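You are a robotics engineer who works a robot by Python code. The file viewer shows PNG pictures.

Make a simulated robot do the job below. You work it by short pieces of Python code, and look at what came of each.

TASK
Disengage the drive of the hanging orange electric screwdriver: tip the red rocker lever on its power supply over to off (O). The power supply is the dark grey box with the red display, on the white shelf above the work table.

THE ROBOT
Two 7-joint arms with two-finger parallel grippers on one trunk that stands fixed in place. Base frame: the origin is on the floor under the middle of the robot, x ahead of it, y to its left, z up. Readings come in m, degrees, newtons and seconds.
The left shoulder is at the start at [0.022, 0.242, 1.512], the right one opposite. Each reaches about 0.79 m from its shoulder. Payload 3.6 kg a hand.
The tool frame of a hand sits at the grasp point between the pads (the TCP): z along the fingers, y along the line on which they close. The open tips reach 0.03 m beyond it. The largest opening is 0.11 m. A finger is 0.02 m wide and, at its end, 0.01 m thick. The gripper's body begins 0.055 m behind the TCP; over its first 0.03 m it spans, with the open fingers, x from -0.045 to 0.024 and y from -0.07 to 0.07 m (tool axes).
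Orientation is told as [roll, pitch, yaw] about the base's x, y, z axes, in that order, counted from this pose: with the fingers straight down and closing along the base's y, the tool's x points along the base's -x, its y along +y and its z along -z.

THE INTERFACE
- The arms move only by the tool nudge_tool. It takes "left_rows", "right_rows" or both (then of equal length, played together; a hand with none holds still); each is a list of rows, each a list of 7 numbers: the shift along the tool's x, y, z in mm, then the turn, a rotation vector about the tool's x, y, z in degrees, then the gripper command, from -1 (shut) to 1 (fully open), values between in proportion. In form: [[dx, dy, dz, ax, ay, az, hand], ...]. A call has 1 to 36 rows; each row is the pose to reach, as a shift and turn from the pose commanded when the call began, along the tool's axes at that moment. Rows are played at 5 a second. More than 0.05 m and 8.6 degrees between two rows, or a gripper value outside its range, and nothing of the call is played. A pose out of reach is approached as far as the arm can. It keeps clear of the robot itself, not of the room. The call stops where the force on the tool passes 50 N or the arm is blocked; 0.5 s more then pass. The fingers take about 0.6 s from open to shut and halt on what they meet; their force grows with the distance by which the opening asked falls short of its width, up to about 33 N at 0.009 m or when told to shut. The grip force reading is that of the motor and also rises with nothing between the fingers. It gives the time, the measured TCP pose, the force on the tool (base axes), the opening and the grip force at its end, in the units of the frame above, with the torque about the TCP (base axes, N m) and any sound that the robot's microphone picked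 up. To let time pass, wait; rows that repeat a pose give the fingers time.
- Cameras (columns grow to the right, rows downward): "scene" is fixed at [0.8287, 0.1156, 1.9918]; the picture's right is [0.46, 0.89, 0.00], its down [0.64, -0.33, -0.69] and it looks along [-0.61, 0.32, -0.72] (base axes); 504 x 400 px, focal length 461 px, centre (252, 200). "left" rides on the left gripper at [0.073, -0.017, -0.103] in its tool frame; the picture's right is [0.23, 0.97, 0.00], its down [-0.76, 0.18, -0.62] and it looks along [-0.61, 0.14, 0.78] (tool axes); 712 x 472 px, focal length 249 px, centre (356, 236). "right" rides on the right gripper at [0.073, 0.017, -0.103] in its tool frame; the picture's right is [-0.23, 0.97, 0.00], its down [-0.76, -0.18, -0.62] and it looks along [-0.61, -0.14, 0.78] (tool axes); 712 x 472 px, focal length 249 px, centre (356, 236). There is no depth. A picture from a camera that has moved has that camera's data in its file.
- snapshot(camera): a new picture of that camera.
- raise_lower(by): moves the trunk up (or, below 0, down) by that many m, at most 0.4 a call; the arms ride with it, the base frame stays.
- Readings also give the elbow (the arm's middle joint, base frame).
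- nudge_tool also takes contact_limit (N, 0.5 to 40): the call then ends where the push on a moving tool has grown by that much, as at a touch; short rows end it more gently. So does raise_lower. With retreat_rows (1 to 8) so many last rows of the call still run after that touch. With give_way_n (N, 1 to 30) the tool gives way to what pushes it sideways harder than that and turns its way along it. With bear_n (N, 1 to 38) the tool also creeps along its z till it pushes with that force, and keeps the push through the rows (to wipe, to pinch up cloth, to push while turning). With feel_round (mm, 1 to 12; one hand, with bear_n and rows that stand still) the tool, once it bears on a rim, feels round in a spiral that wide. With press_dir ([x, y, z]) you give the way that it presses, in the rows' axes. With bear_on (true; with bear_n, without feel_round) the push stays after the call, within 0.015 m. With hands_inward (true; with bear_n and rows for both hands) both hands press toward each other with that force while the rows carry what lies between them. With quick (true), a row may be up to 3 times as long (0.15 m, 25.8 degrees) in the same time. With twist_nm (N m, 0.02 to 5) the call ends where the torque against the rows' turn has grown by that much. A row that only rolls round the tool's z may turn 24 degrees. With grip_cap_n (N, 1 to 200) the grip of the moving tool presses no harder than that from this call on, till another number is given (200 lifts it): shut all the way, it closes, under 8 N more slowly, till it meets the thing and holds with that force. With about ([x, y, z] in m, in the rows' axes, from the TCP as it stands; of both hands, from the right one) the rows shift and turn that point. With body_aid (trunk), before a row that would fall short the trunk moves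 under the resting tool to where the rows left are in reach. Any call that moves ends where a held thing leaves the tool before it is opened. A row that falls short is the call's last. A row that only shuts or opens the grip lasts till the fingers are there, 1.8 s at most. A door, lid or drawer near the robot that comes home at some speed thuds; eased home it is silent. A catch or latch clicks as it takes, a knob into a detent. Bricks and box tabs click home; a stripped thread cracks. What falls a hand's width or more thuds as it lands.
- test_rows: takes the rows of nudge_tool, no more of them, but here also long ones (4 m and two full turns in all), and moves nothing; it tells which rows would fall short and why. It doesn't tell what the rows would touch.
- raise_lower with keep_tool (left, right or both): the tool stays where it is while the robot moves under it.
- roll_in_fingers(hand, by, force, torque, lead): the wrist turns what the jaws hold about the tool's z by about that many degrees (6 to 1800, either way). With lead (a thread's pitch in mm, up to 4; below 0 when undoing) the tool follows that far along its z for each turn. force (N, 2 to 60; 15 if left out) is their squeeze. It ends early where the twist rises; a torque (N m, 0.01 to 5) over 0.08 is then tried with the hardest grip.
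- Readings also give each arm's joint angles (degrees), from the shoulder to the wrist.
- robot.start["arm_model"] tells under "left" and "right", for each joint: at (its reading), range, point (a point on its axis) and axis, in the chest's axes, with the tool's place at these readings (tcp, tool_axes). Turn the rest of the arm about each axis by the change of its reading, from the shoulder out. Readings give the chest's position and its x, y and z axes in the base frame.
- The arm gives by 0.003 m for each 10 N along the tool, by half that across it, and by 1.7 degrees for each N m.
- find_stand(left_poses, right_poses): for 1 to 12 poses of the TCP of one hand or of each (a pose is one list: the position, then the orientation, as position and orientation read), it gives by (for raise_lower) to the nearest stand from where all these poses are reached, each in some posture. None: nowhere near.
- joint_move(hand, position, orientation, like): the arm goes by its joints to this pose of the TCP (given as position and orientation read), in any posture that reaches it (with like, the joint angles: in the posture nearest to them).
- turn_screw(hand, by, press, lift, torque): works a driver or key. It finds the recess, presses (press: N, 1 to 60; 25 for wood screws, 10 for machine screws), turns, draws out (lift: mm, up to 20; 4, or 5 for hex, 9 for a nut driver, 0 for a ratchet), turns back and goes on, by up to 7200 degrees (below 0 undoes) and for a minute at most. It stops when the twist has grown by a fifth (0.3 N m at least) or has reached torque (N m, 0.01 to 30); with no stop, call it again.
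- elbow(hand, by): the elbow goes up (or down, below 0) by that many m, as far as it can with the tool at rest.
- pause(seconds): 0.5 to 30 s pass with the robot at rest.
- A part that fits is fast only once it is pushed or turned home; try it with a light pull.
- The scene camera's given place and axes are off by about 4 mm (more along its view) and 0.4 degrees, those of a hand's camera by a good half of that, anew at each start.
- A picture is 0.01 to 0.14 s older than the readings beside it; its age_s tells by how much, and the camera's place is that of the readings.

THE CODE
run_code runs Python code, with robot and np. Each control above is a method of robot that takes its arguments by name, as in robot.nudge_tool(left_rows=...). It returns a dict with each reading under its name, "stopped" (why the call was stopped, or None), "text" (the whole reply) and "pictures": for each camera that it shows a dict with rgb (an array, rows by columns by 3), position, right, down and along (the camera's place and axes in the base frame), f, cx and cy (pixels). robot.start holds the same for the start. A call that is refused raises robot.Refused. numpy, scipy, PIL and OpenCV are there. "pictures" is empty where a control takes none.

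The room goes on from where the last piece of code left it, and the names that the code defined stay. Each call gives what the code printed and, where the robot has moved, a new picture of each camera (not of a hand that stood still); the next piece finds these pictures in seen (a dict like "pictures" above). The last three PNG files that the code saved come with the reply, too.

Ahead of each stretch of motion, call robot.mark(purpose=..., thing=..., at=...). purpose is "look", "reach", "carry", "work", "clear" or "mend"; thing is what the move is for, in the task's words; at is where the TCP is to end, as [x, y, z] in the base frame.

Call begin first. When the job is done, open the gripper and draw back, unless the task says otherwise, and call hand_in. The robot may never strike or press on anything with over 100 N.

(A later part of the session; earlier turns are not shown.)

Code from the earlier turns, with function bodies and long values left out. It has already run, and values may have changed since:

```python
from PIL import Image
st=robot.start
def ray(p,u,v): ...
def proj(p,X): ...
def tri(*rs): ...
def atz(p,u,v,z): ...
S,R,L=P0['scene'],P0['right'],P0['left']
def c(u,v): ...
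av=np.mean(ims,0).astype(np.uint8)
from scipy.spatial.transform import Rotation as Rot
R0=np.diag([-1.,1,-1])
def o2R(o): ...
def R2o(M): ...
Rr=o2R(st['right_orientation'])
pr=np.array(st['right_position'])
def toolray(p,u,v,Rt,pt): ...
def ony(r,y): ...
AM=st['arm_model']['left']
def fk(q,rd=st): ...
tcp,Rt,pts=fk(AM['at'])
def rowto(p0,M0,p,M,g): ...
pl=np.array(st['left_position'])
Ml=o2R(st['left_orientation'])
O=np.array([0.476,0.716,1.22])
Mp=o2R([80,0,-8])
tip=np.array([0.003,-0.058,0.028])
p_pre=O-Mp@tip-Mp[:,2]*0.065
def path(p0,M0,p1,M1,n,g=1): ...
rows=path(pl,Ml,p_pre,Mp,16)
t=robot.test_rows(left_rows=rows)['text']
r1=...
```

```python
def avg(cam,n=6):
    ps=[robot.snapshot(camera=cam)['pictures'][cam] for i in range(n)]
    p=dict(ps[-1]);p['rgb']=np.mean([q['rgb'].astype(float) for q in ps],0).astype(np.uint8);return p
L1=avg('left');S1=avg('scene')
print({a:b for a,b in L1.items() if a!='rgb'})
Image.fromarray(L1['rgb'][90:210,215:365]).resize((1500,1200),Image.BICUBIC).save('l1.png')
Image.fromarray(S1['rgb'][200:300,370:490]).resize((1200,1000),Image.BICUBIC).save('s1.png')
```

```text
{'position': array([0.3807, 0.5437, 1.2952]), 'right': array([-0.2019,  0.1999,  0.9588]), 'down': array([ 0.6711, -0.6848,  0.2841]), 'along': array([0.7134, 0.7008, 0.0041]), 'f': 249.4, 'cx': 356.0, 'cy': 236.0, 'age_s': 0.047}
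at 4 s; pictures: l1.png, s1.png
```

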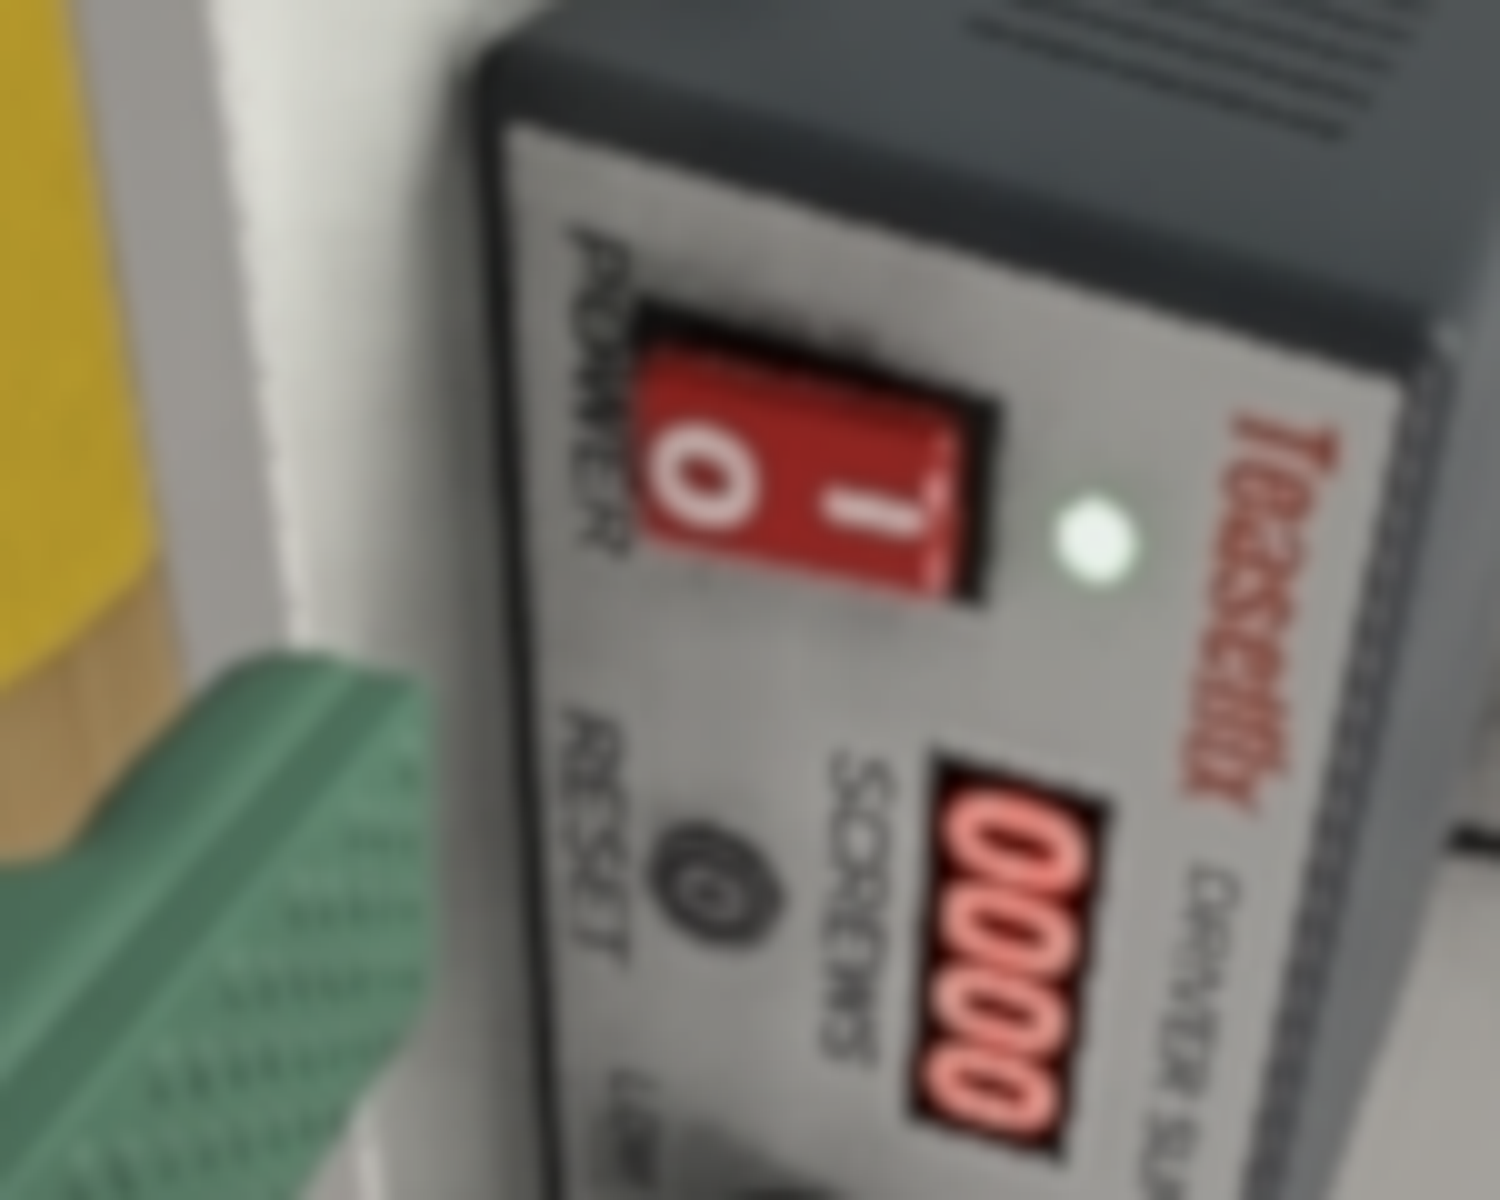

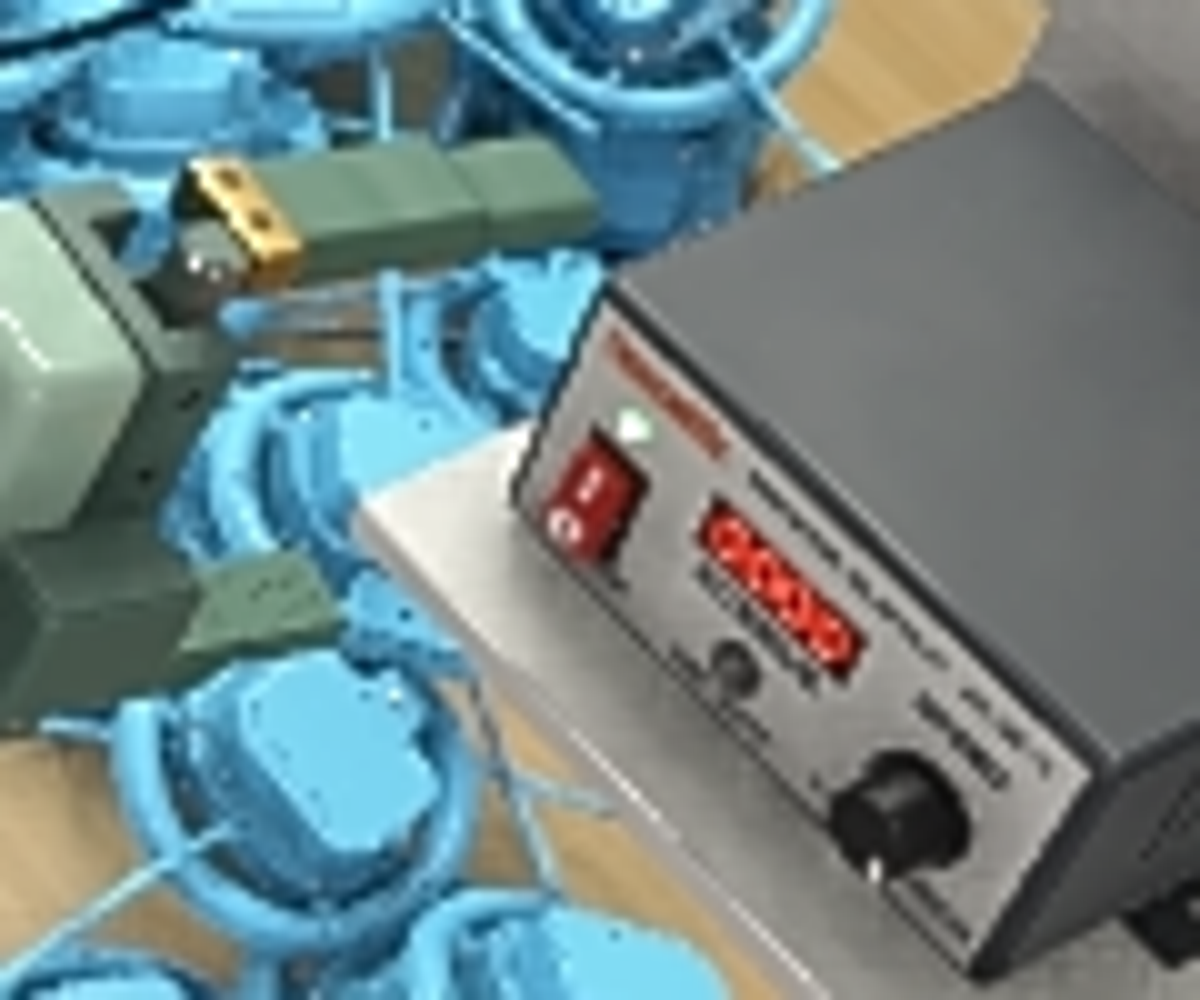

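```python
lc=lambda u,v:(215+u/10,90+v/10)
sc=lambda u,v:(370+u/10,200+v/10)
F={'O':((704,476),(564,526)),'I':((874,512),(590,484)),'led':((1097,540),(632,426)),'plateTL':((1402,383),(610,302)),'plateBL':((505,125),(521,500)),
'dispTL':((1112,800),(718,497)),'dispBR':((908,1115),(842,682)),'shelfcorner':None,
'tipA':((430,680),(300,553)),'tipB':((436,995),(342,612))}
X={}
for k,v in F.items():
    if v: 
        X[k],e=tri(ray(L1,*lc(*v[0])),ray(S1,*sc(*v[1])));print(k,X[k],np.round(e,4))
print('shelf corner',tri(ray(L1,235.5,77),ray(S1,*sc(362,505))))
p1=np.array(r1['left_position']);M1=o2R(r1['left_orientation'])
for k in['tipA','tipB']: print(k,M1.T@(X[k]-p1)*1000, ony(toolray(L1,*lc(*F[k][0]),M1,p1),-0.055)*1000)
print('upper',tri(ray(L1,448,200),ray(S1,*sc(555,143))))
for q in [(448,200),(435,223)]: print(ony(toolray(L1,*q,M1,p1),0.055)*1000)
def onY(p,u,v,y): return ony(ray(p,u,v),y)
for q in [(645,350),(640,545),(958,425),(945,598)]:
    print(q,onY(L1,*lc(*q),X['O'][1]),onY(L1,*lc(*q),X['I'][1]))
```

```text
O [0.4754 0.7111 1.2234] [0.0026 0.0026]
I [0.4754 0.7134 1.2359] [0.0024 0.0024]
led [0.4753 0.7188 1.2517] [0.0023 0.0023]
plateTL [0.4581 0.7209 1.2719] [0.0024 0.0024]
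plateBL [0.4582 0.7209 1.2052] [0.0018 0.0018]
dispTL [0.4981 0.7196 1.2548] [0.003 0.003]
dispBR [0.5382 0.7207 1.2396] [0.0026 0.0026]
tipA [0.4594 0.6526 1.2319] [0.0033 0.0033]
tipB [0.4764 0.6485 1.2334] [0.0026 0.0026]
shelf corner (array([0.439 , 0.6963, 1.1981]), [0.003111100578990531, 0.0031111005789902823])
tipA [ 10.7113 -59.3192  26.5446] [ 15.2619 -55.      21.7397]
tipB [ -6.6898 -58.0605  24.7079] [ -3.166  -55.      22.1284]
upper (array([0.4629, 0.6766, 1.3436]), [0.00038670928748658684, 0.00038670928748647506])
[ 9.9522 55.     31.5628]
[-8.4875 55.     32.5255]
(645, 350) [0.4652 0.7111 1.2214] [0.4664 0.7134 1.2203]
(640, 545) [0.4803 0.7111 1.2207] [0.4817 0.7134 1.2197]
(958, 425) [0.4639 0.7111 1.2445] [0.4651 0.7134 1.2438]
(945, 598) [0.4772 0.7111 1.2445] [0.4786 0.7134 1.2438]
at 4 s; pictures: none, as the robot has not moved
```

```python
from scipy.optimize import least_squares
def adj(p,dp,dr,Mt=np.eye(3)):
    q=dict(p);Q=Rot.from_rotvec(Mt@dr,degrees=True).as_matrix()
    q['position']=np.array(p['position'])+Mt@dp/1000
    for k in['right','down','along']: q[k]=Q@np.array(p[k])
    return q
names=['O','I','led','plateTL','plateBL','dispTL','dispBR']
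def res(x):
    Sa=adj(S1,x[0:3],x[3:6]);La=adj(L1,x[6:9],x[9:12],M1);L0=adj(L,x[6:9],x[9:12],Ml)
    w,zt,yh=x[12:15]
    r=list(x[0:3]/3.5)+list(x[3:6]/0.3)+list(x[6:9]/2)+list(x[9:12]/0.2)+[(w-9.6)/0.5,(zt-28)/2,(yh-54.9)/0.3]
    for i,k in enumerate(names):
        Xk=x[15+3*i:18+3*i]
        r+=list((proj(La,Xk)-lc(*F[k][0]))/0.5)+list((proj(Sa,Xk)-sc(*F[k][1]))/0.4)
    T=lambda a,b,c_:p1+M1@np.array([a,b,c_])/1000
    r+=list((proj(La,T(w,-yh,zt))-lc(432,678))/0.7)+list((proj(La,T(-w,-yh,zt))-lc(436,998))/0.7)
    r+=list((proj(La,T(w,yh,zt))-np.array([448,199]))/1.0)+list((proj(La,T(-w,yh,zt))-np.array([435,224]))/1.0)
    r+=list((proj(Sa,T(w,-yh,zt))-sc(300,553))/0.6)+list((proj(Sa,T(-w,-yh,zt))-sc(342,612))/0.6)
    r+=list((proj(Sa,T(-w,yh,zt))-sc(600,222))/1.0)
    Xp=x[36:39];r+=list((proj(L0,Xp)-[379,243])/1)+list((proj(Sa,Xp)-[446,396])/1)
    return np.array(r)
x0=np.r_[np.zeros(12),9.6,28,54.9,np.concatenate([X[k] for k in names]),0.6487,0.7916,0.7555]
sol=least_squares(res,x0,x_scale='jac');x=sol.x
print(x[:15],sol.cost);print(sol.fun.round(1))
cov=np.linalg.inv(sol.jac.T@sol.jac)
for i,k in enumerate(names): print(k,x[15+3*i:18+3*i],np.sqrt(np.diag(cov)[15+3*i:18+3*i]))
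print('pad edge mid',p1+M1@np.array([0,-0.055,x[13]/1000]))
Image.fromarray(L1['rgb'][185:265,420:500]).resize((800,800),Image.BICUBIC).save('l2.png')
La=adj(L1,x[6:9],x[9:12],M1)
for q in [(645,350),(640,545),(958,425),(945,598)]:
    print(q,onY(La,*lc(*q),x[16]-0.001),onY(La,*lc(*q),x[19]+0.001))
```

```text
[-0.3927  1.5033  0.3035  0.2849 -0.0552  0.0229 -2.377   1.7282 -0.4184
 -0.065  -0.075   0.0254  9.5378 27.9681 55.0613] 10.059054012694142
[-0.1  0.4  0.1  0.9 -0.2  0.1 -1.2  0.9 -0.2 -0.3 -0.4  0.1 -0.1 -0.
  0.5 -0.1  0.1  0.1 -0.3  0.  -0.  -0.   0.   0.  -0.  -0.   0.  -0.2
  0.1  0.  -0.5  0.5 -0.3 -0.4  1.3 -0.5  0.3  0.2 -1.1  0.1 -0.  -0.
  0.1  0.1  0.5  0.  -0.5  0.3 -0.1 -0.1  0.2 -0.  -1.4  1.5  0.7 -1.8
  1.8  0.   0.  -0.   0. ]
O [0.4776 0.7136 1.2264] [0.0007 0.0018 0.0008]
I [0.4777 0.716  1.2389] [0.0007 0.0018 0.0007]
led [0.4776 0.7214 1.2547] [0.0007 0.0018 0.0006]
plateTL [0.4603 0.7238 1.2751] [0.0006 0.0018 0.0005]
plateBL [0.4605 0.7234 1.2076] [0.0007 0.0019 0.0009]
dispTL [0.5002 0.7221 1.2583] [0.0008 0.0017 0.0006]
dispBR [0.5403 0.7225 1.243 ] [0.0009 0.0017 0.0007]
pad edge mid [0.4703 0.6532 1.2359]
(645, 350) [0.4688 0.7126 1.2225] [0.471  0.717  1.2206]
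(640, 545) [0.484  0.7126 1.2218] [0.4866 0.717  1.2199]
(958, 425) [0.4675 0.7126 1.2458] [0.4696 0.717  1.2445]
(945, 598) [0.481  0.7126 1.2458] [0.4835 0.717  1.2445]
at 4 s; pictures: l2.png
```

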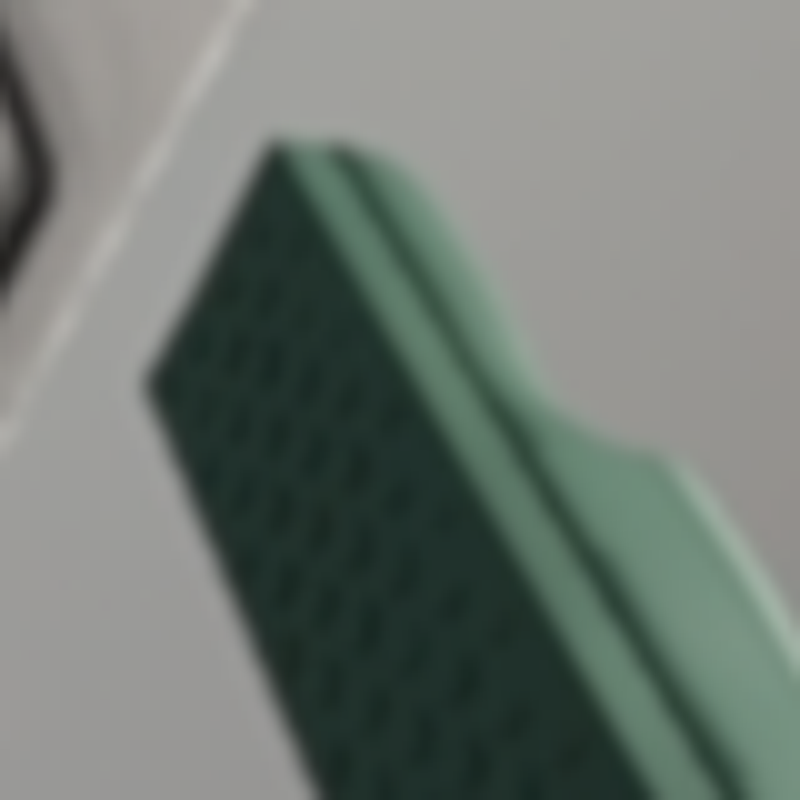

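```python
edge=np.array([0,-0.055,0.028])
goal=np.array([0.4795,0.702,1.2272])
p2=goal-M1@edge
rows=path(p1,M1,p2,M1,6)
robot.mark(purpose='reach',thing='red rocker lever on the power supply',at=p2.tolist())
r2=robot.nudge_tool(left_rows=rows);print(r2['text'])
p2m=np.array(r2['left_position']);M2=o2R(r2['left_orientation']);print('edge',p2m+M2@edge)
L2=avg('left');S2=avg('scene')
La2=adj(L2,x[6:9],x[9:12],M2)
for i,k in enumerate(names[:3]): print(k,(proj(La2,x[15+3*i:18+3*i])-[200,100])*10)
Image.fromarray(L2['rgb'][100:220,200:350]).resize((1500,1200),Image.BICUBIC).save('l1.png')
Image.fromarray(S2['rgb'][200:300,370:490]).resize((1200,1000),Image.BICUBIC).save('s1.png')
```

```text
time: 6.0
left_position: [0.4759, 0.6829, 1.2861]
left_orientation: [80.0, -0.1, -8.1]
left_contact_force: [0.0, -0.7, -0.1]
left_torque: [-0.01, -0.02, -0.01]
left_width: 0.1098
left_gripper_force: 0.0
left_joint angles: [42.9, 5.8, 48.7, 66.3, 78.8, 46.0, 139.6]
left_elbow: [0.2418, 0.295, 1.2958]
right_position: [0.4095, 0.0378, 1.482]
right_orientation: [0.0, 0.2, -0.1]
right_contact_force: [0.7, -0.2, -0.2]
right_torque: [-0.04, -0.01, -0.01]
right_width: 0.1103
right_gripper_force: 0.1
right_joint angles: [112.6, 3.5, -89.6, 77.6, -108.6, 118.8, -144.9]
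right_elbow: [0.3109, -0.2326, 1.6285]
left joints allow a turn about the tool's z of: [360.0, -30.0]
trunk travel left (down, up): [-0.625, 0.138]
chest position: [0.0025, 0.0004, 1.5105]
chest axes: [[1.0, 0.0, -0.0051], [0.0, 1.0, -0.0002], [0.0051, 0.0002, 1.0]]
edge [0.4785 0.7007 1.2271]
O [670.0698 609.1143]
I [887.5753 650.7874]
led [1170.8861  679.392 ]
at 6 s; pictures: scene, left, l1.png, s1.png
```

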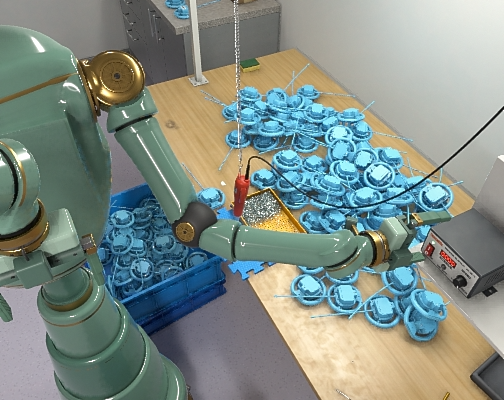

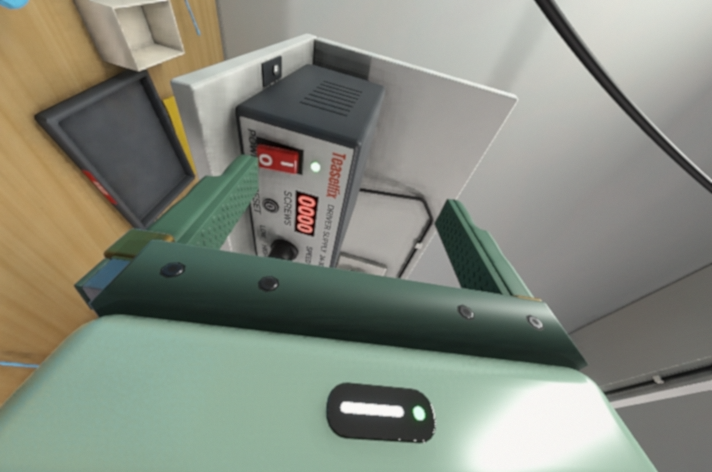

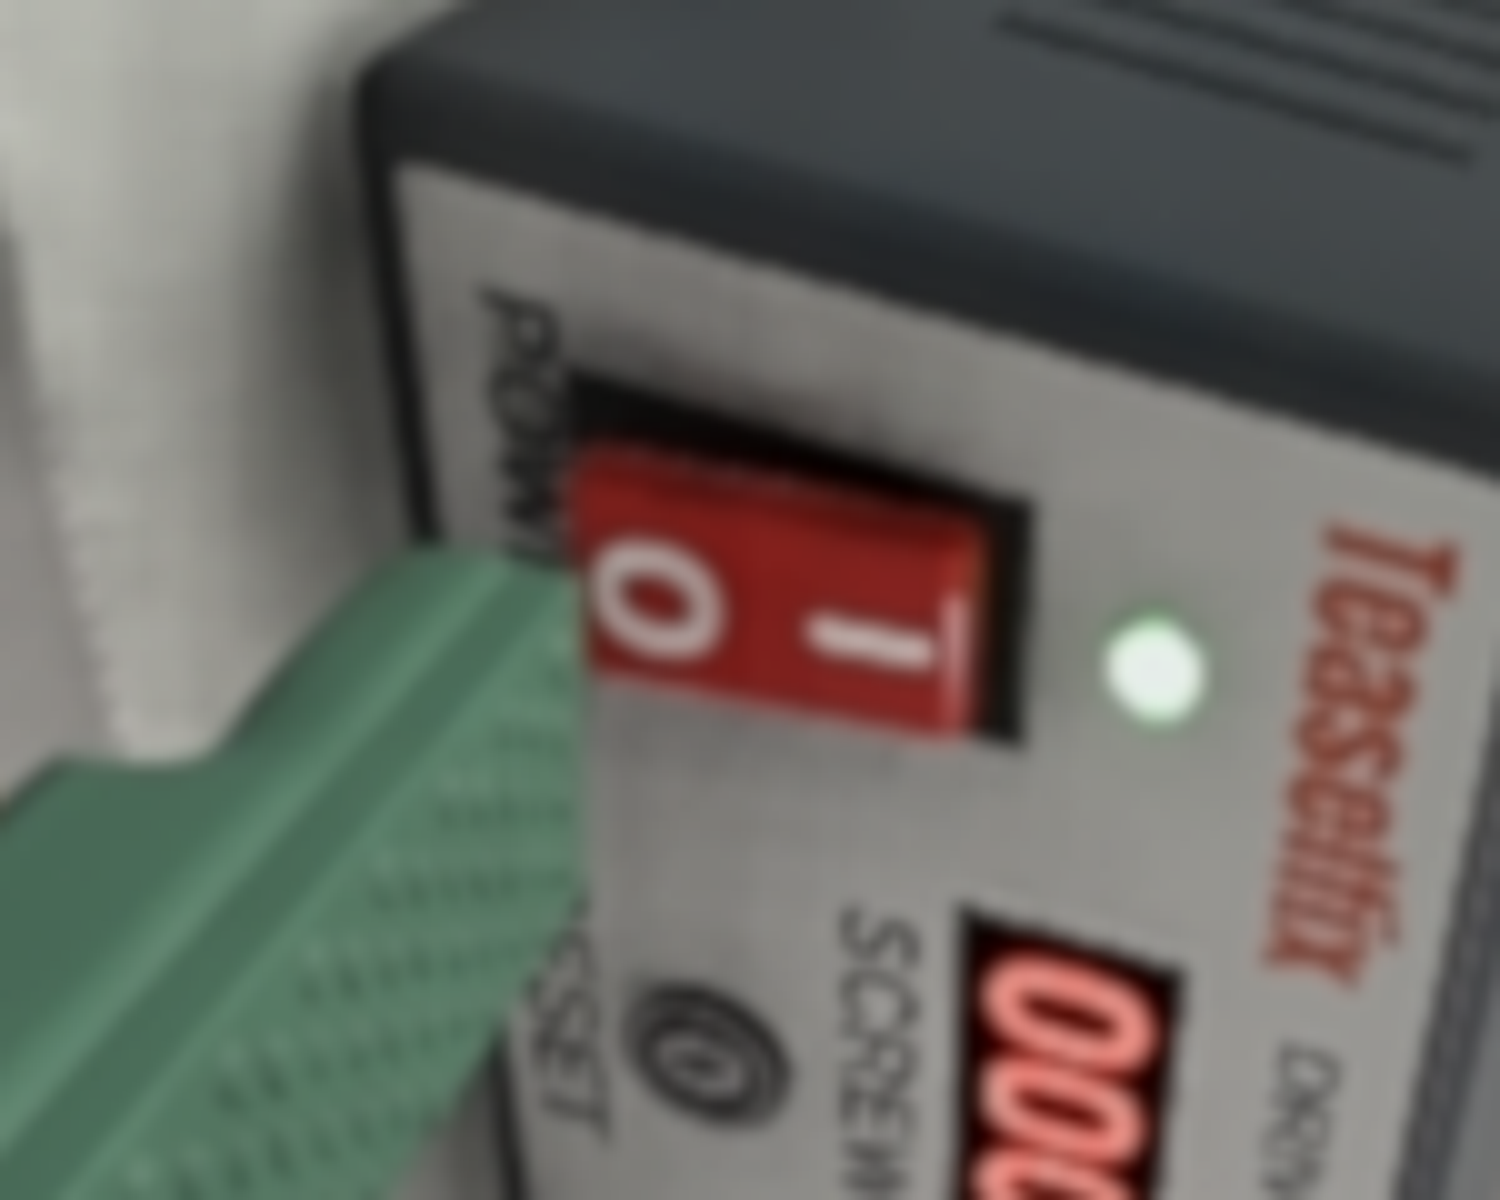

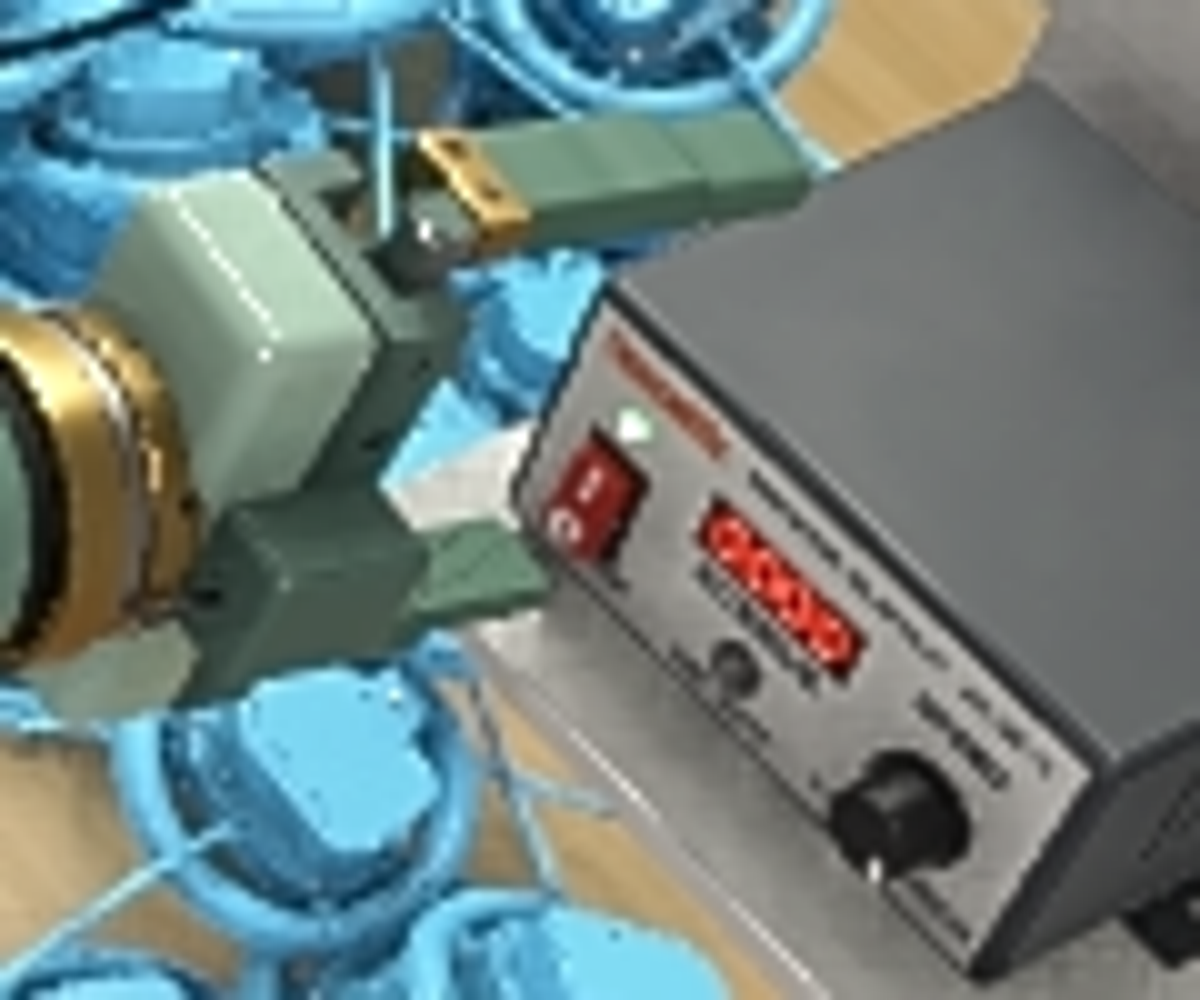

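```python
ys=[3,6.5,9,10.5,12,13.3,14.6,15.8,17,18,19]
rows=[list(M2.T@np.array([0,y,-min(y,9)/9*0.9]))+[0,0,0,1] for y in ys]
robot.mark(purpose='work',thing='red rocker lever on the power supply',at=(p2m+np.array([0,0.017,-0.001])).tolist())
r3=robot.nudge_tool(left_rows=rows,contact_limit=8);print(r3['text'])
p3m=np.array(r3['left_position']);M3=o2R(r3['left_orientation']);print('edge',p3m+M3@edge)
L3=avg('left',3)
Image.fromarray(L3['rgb'][100:220,200:350]).resize((1200,960),Image.BICUBIC).save('l1.png')
```

```text
time: 8.8
left_position: [0.4784, 0.6977, 1.2844]
left_orientation: [79.4, 0.0, -7.9]
left_contact_force: [-1.3, -5.5, 0.1]
left_torque: [-0.2, 0.06, 0.08]
left_width: 0.1098
left_gripper_force: 0.1
left_joint angles: [43.9, 8.4, 49.0, 62.7, 79.4, 45.6, 140.6]
left_elbow: [0.2486, 0.3062, 1.3014]
right_position: [0.4092, 0.0365, 1.4815]
right_orientation: [0.1, 0.2, -0.1]
right_contact_force: [0.4, -0.9, 0.6]
right_torque: [0.01, -0.01, -0.02]
right_width: 0.1103
right_gripper_force: 0.0
right_joint angles: [112.5, 3.6, -89.6, 77.7, -108.6, 118.7, -144.8]
right_elbow: [0.3109, -0.2326, 1.6285]
left joints allow a turn about the tool's z of: [360.0, -30.0]
trunk travel left (down, up): [-0.624, 0.139]
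chest position: [0.0025, -0.0009, 1.5113]
chest axes: [[1.0, 0.0001, -0.005], [-0.0001, 1.0, 0.0005], [0.005, -0.0005, 1.0]]
heard: click
stopped in row 11 (left hand): the force on the tool changed by as much as was asked; the commanded pose now lies on the row's line, as far along as the tool got
edge [0.4808 0.7149 1.2252]
at 9 s; pictures: scene, left, l1.png
```

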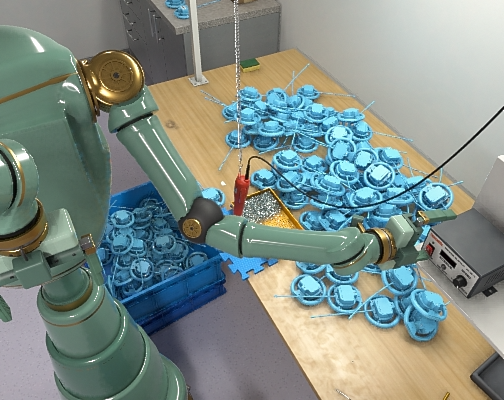

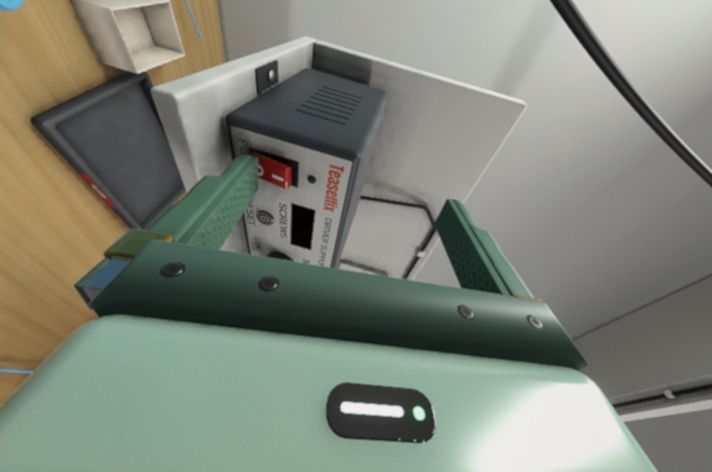

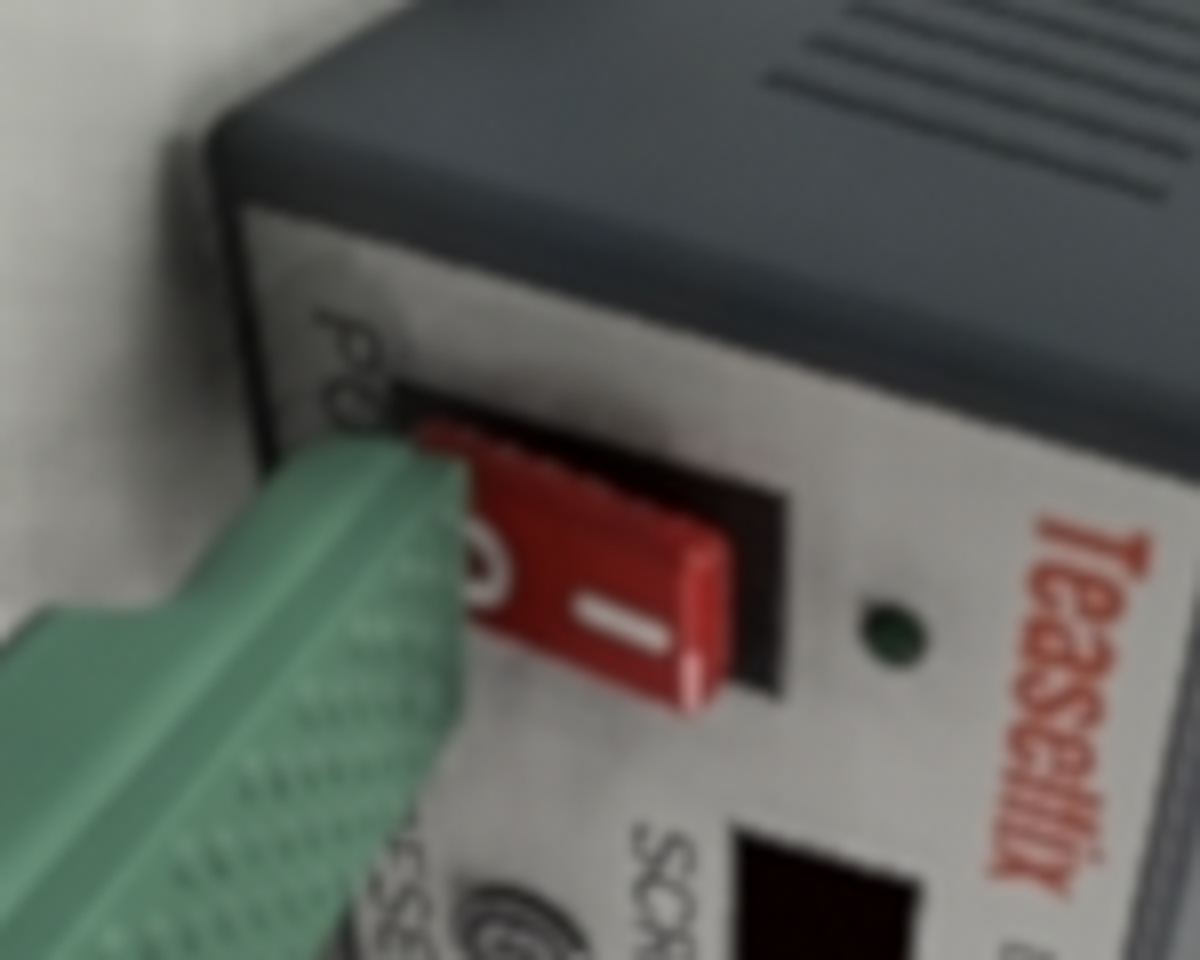

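```python
p4=p3m-M3[:,2]*0.12
rows=path(p3m,M3,p4,M3,7)
robot.mark(purpose='clear',thing='red rocker lever on the power supply',at=p4.tolist())
r4=robot.nudge_tool(left_rows=rows);print(r4['text'])
L4=avg('left',3);S4=avg('scene',3)
Image.fromarray(L4['rgb'][70:230,230:400]).resize((1020,960),Image.BICUBIC).save('l1.png')
a=np.hstack([av[190:330,400:504],S4['rgb'][190:330,400:504]])
Image.fromarray(a).resize((208*7,140*7),Image.BICUBIC).save('s1.png')
```

```text
time: 10.7
left_position: [0.4601, 0.5819, 1.3046]
left_orientation: [79.7, -0.1, -8.1]
left_contact_force: [0.1, 1.1, -0.3]
left_torque: [-0.03, 0.02, 0.0]
left_width: 0.1098
left_gripper_force: 0.0
left_joint angles: [38.4, -11.6, 46.6, 88.2, 76.8, 50.6, 129.0]
left_elbow: [0.2294, 0.2009, 1.2784]
right_position: [0.4101, 0.0375, 1.4817]
right_orientation: [0.0, 0.2, -0.1]
right_contact_force: [0.1, 0.1, -0.5]
right_torque: [0.01, 0.0, -0.03]
right_width: 0.1103
right_gripper_force: 0.1
right_joint angles: [112.6, 3.6, -89.6, 77.7, -108.6, 118.7, -144.8]
right_elbow: [0.3109, -0.2326, 1.6285]
left joints allow a turn about the tool's z of: [360.0, -40.0]
trunk travel left (down, up): [-0.624, 0.139]
chest position: [0.002, 0.0001, 1.5114]
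chest axes: [[1.0, 0.0, -0.0051], [0.0, 1.0, -0.0001], [0.0051, 0.0001, 1.0]]
at 11 s; pictures: scene, left, l1.png, s1.png
```

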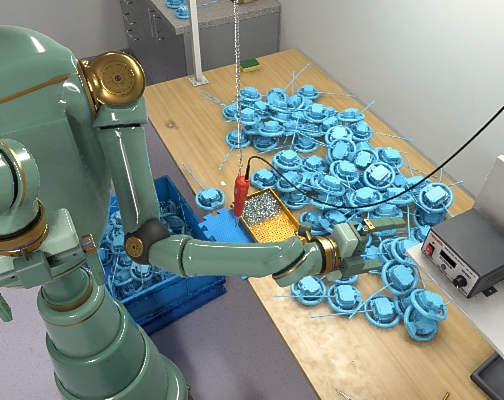

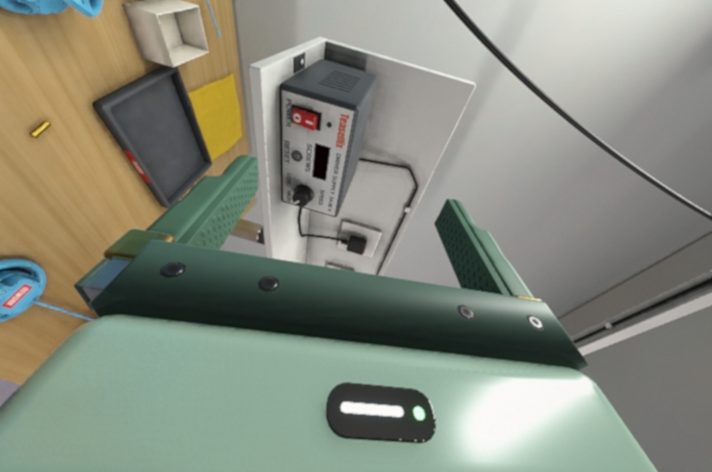

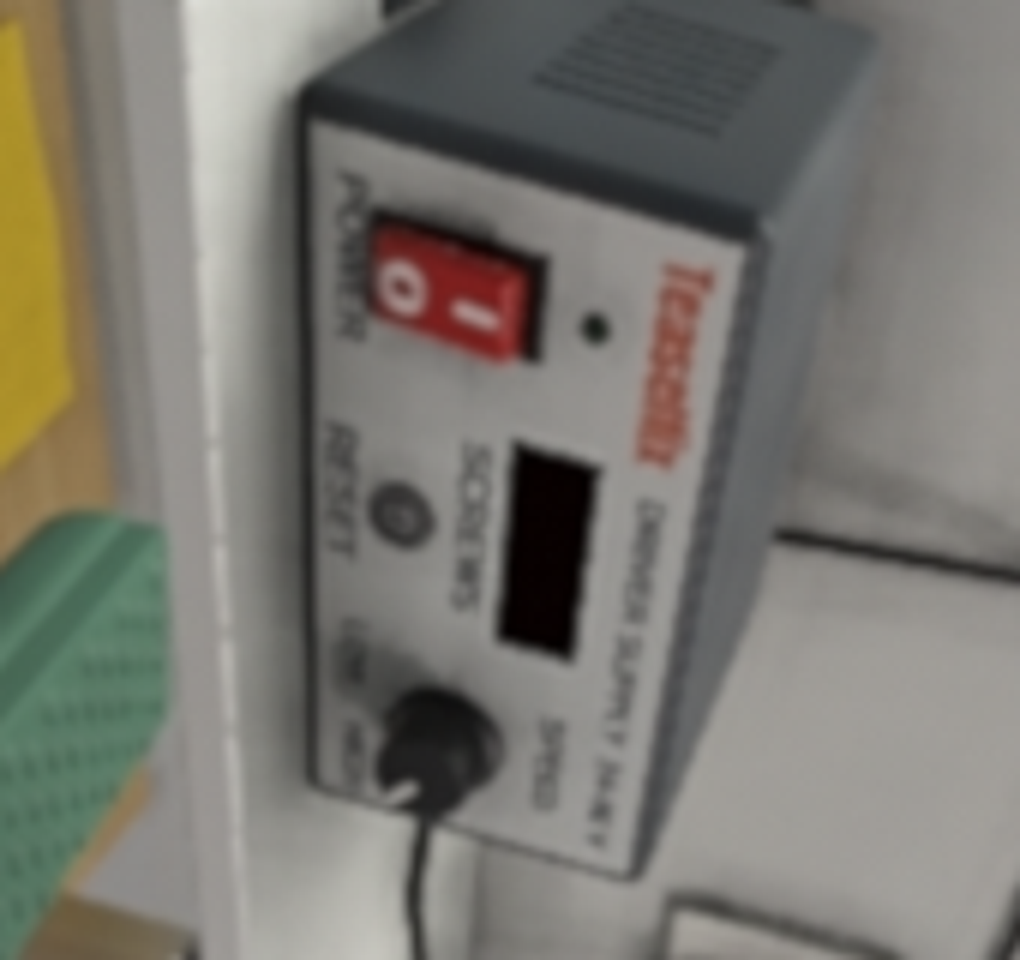

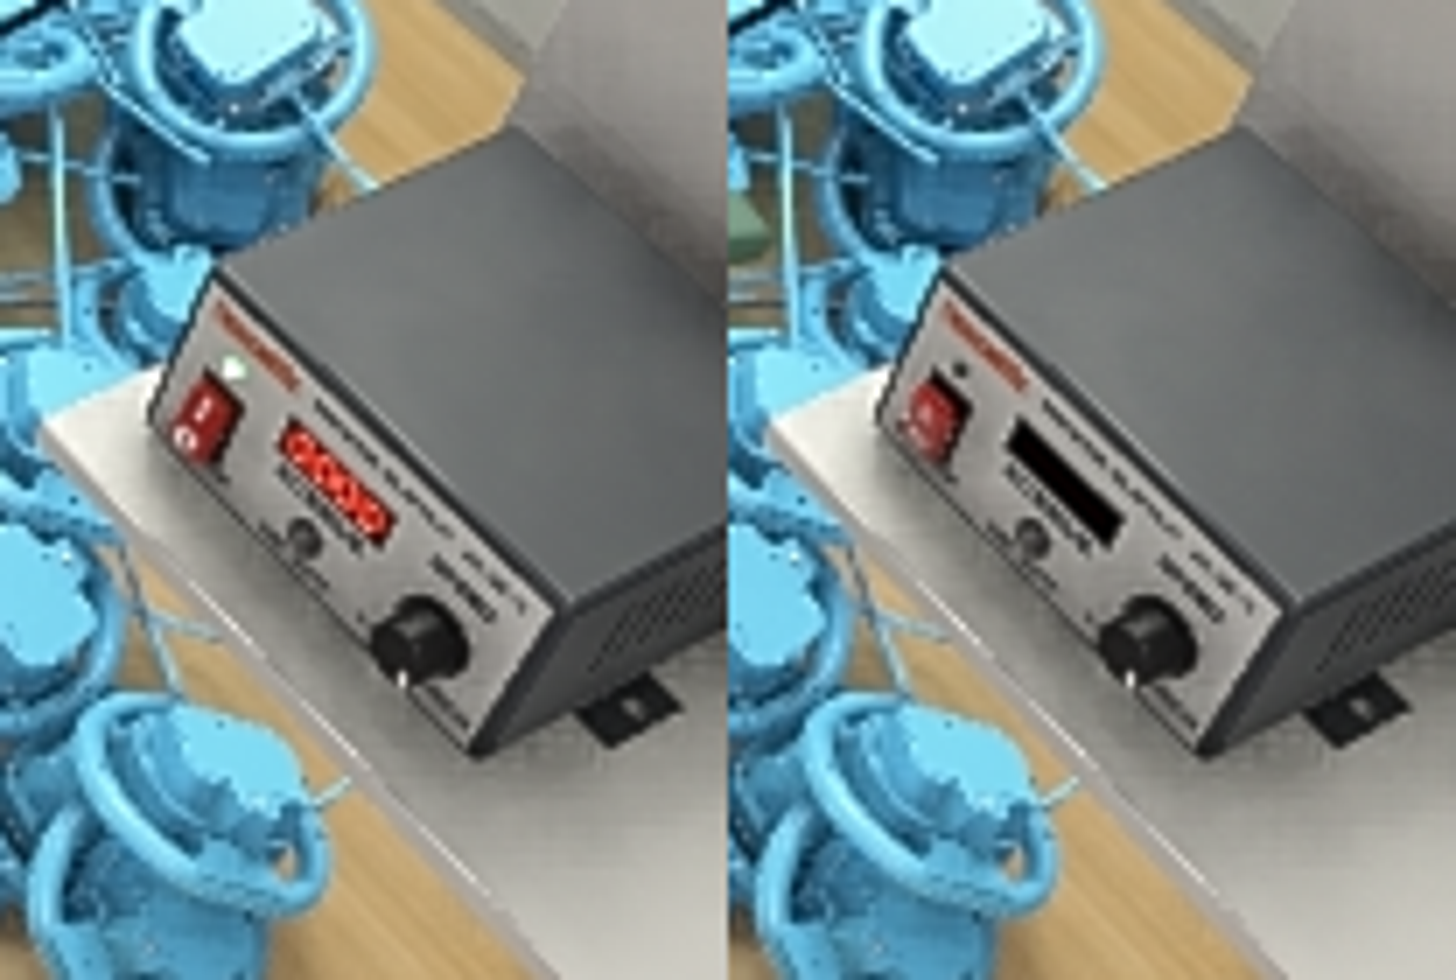

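Request:
hand_in()

```text
Handed in.
```

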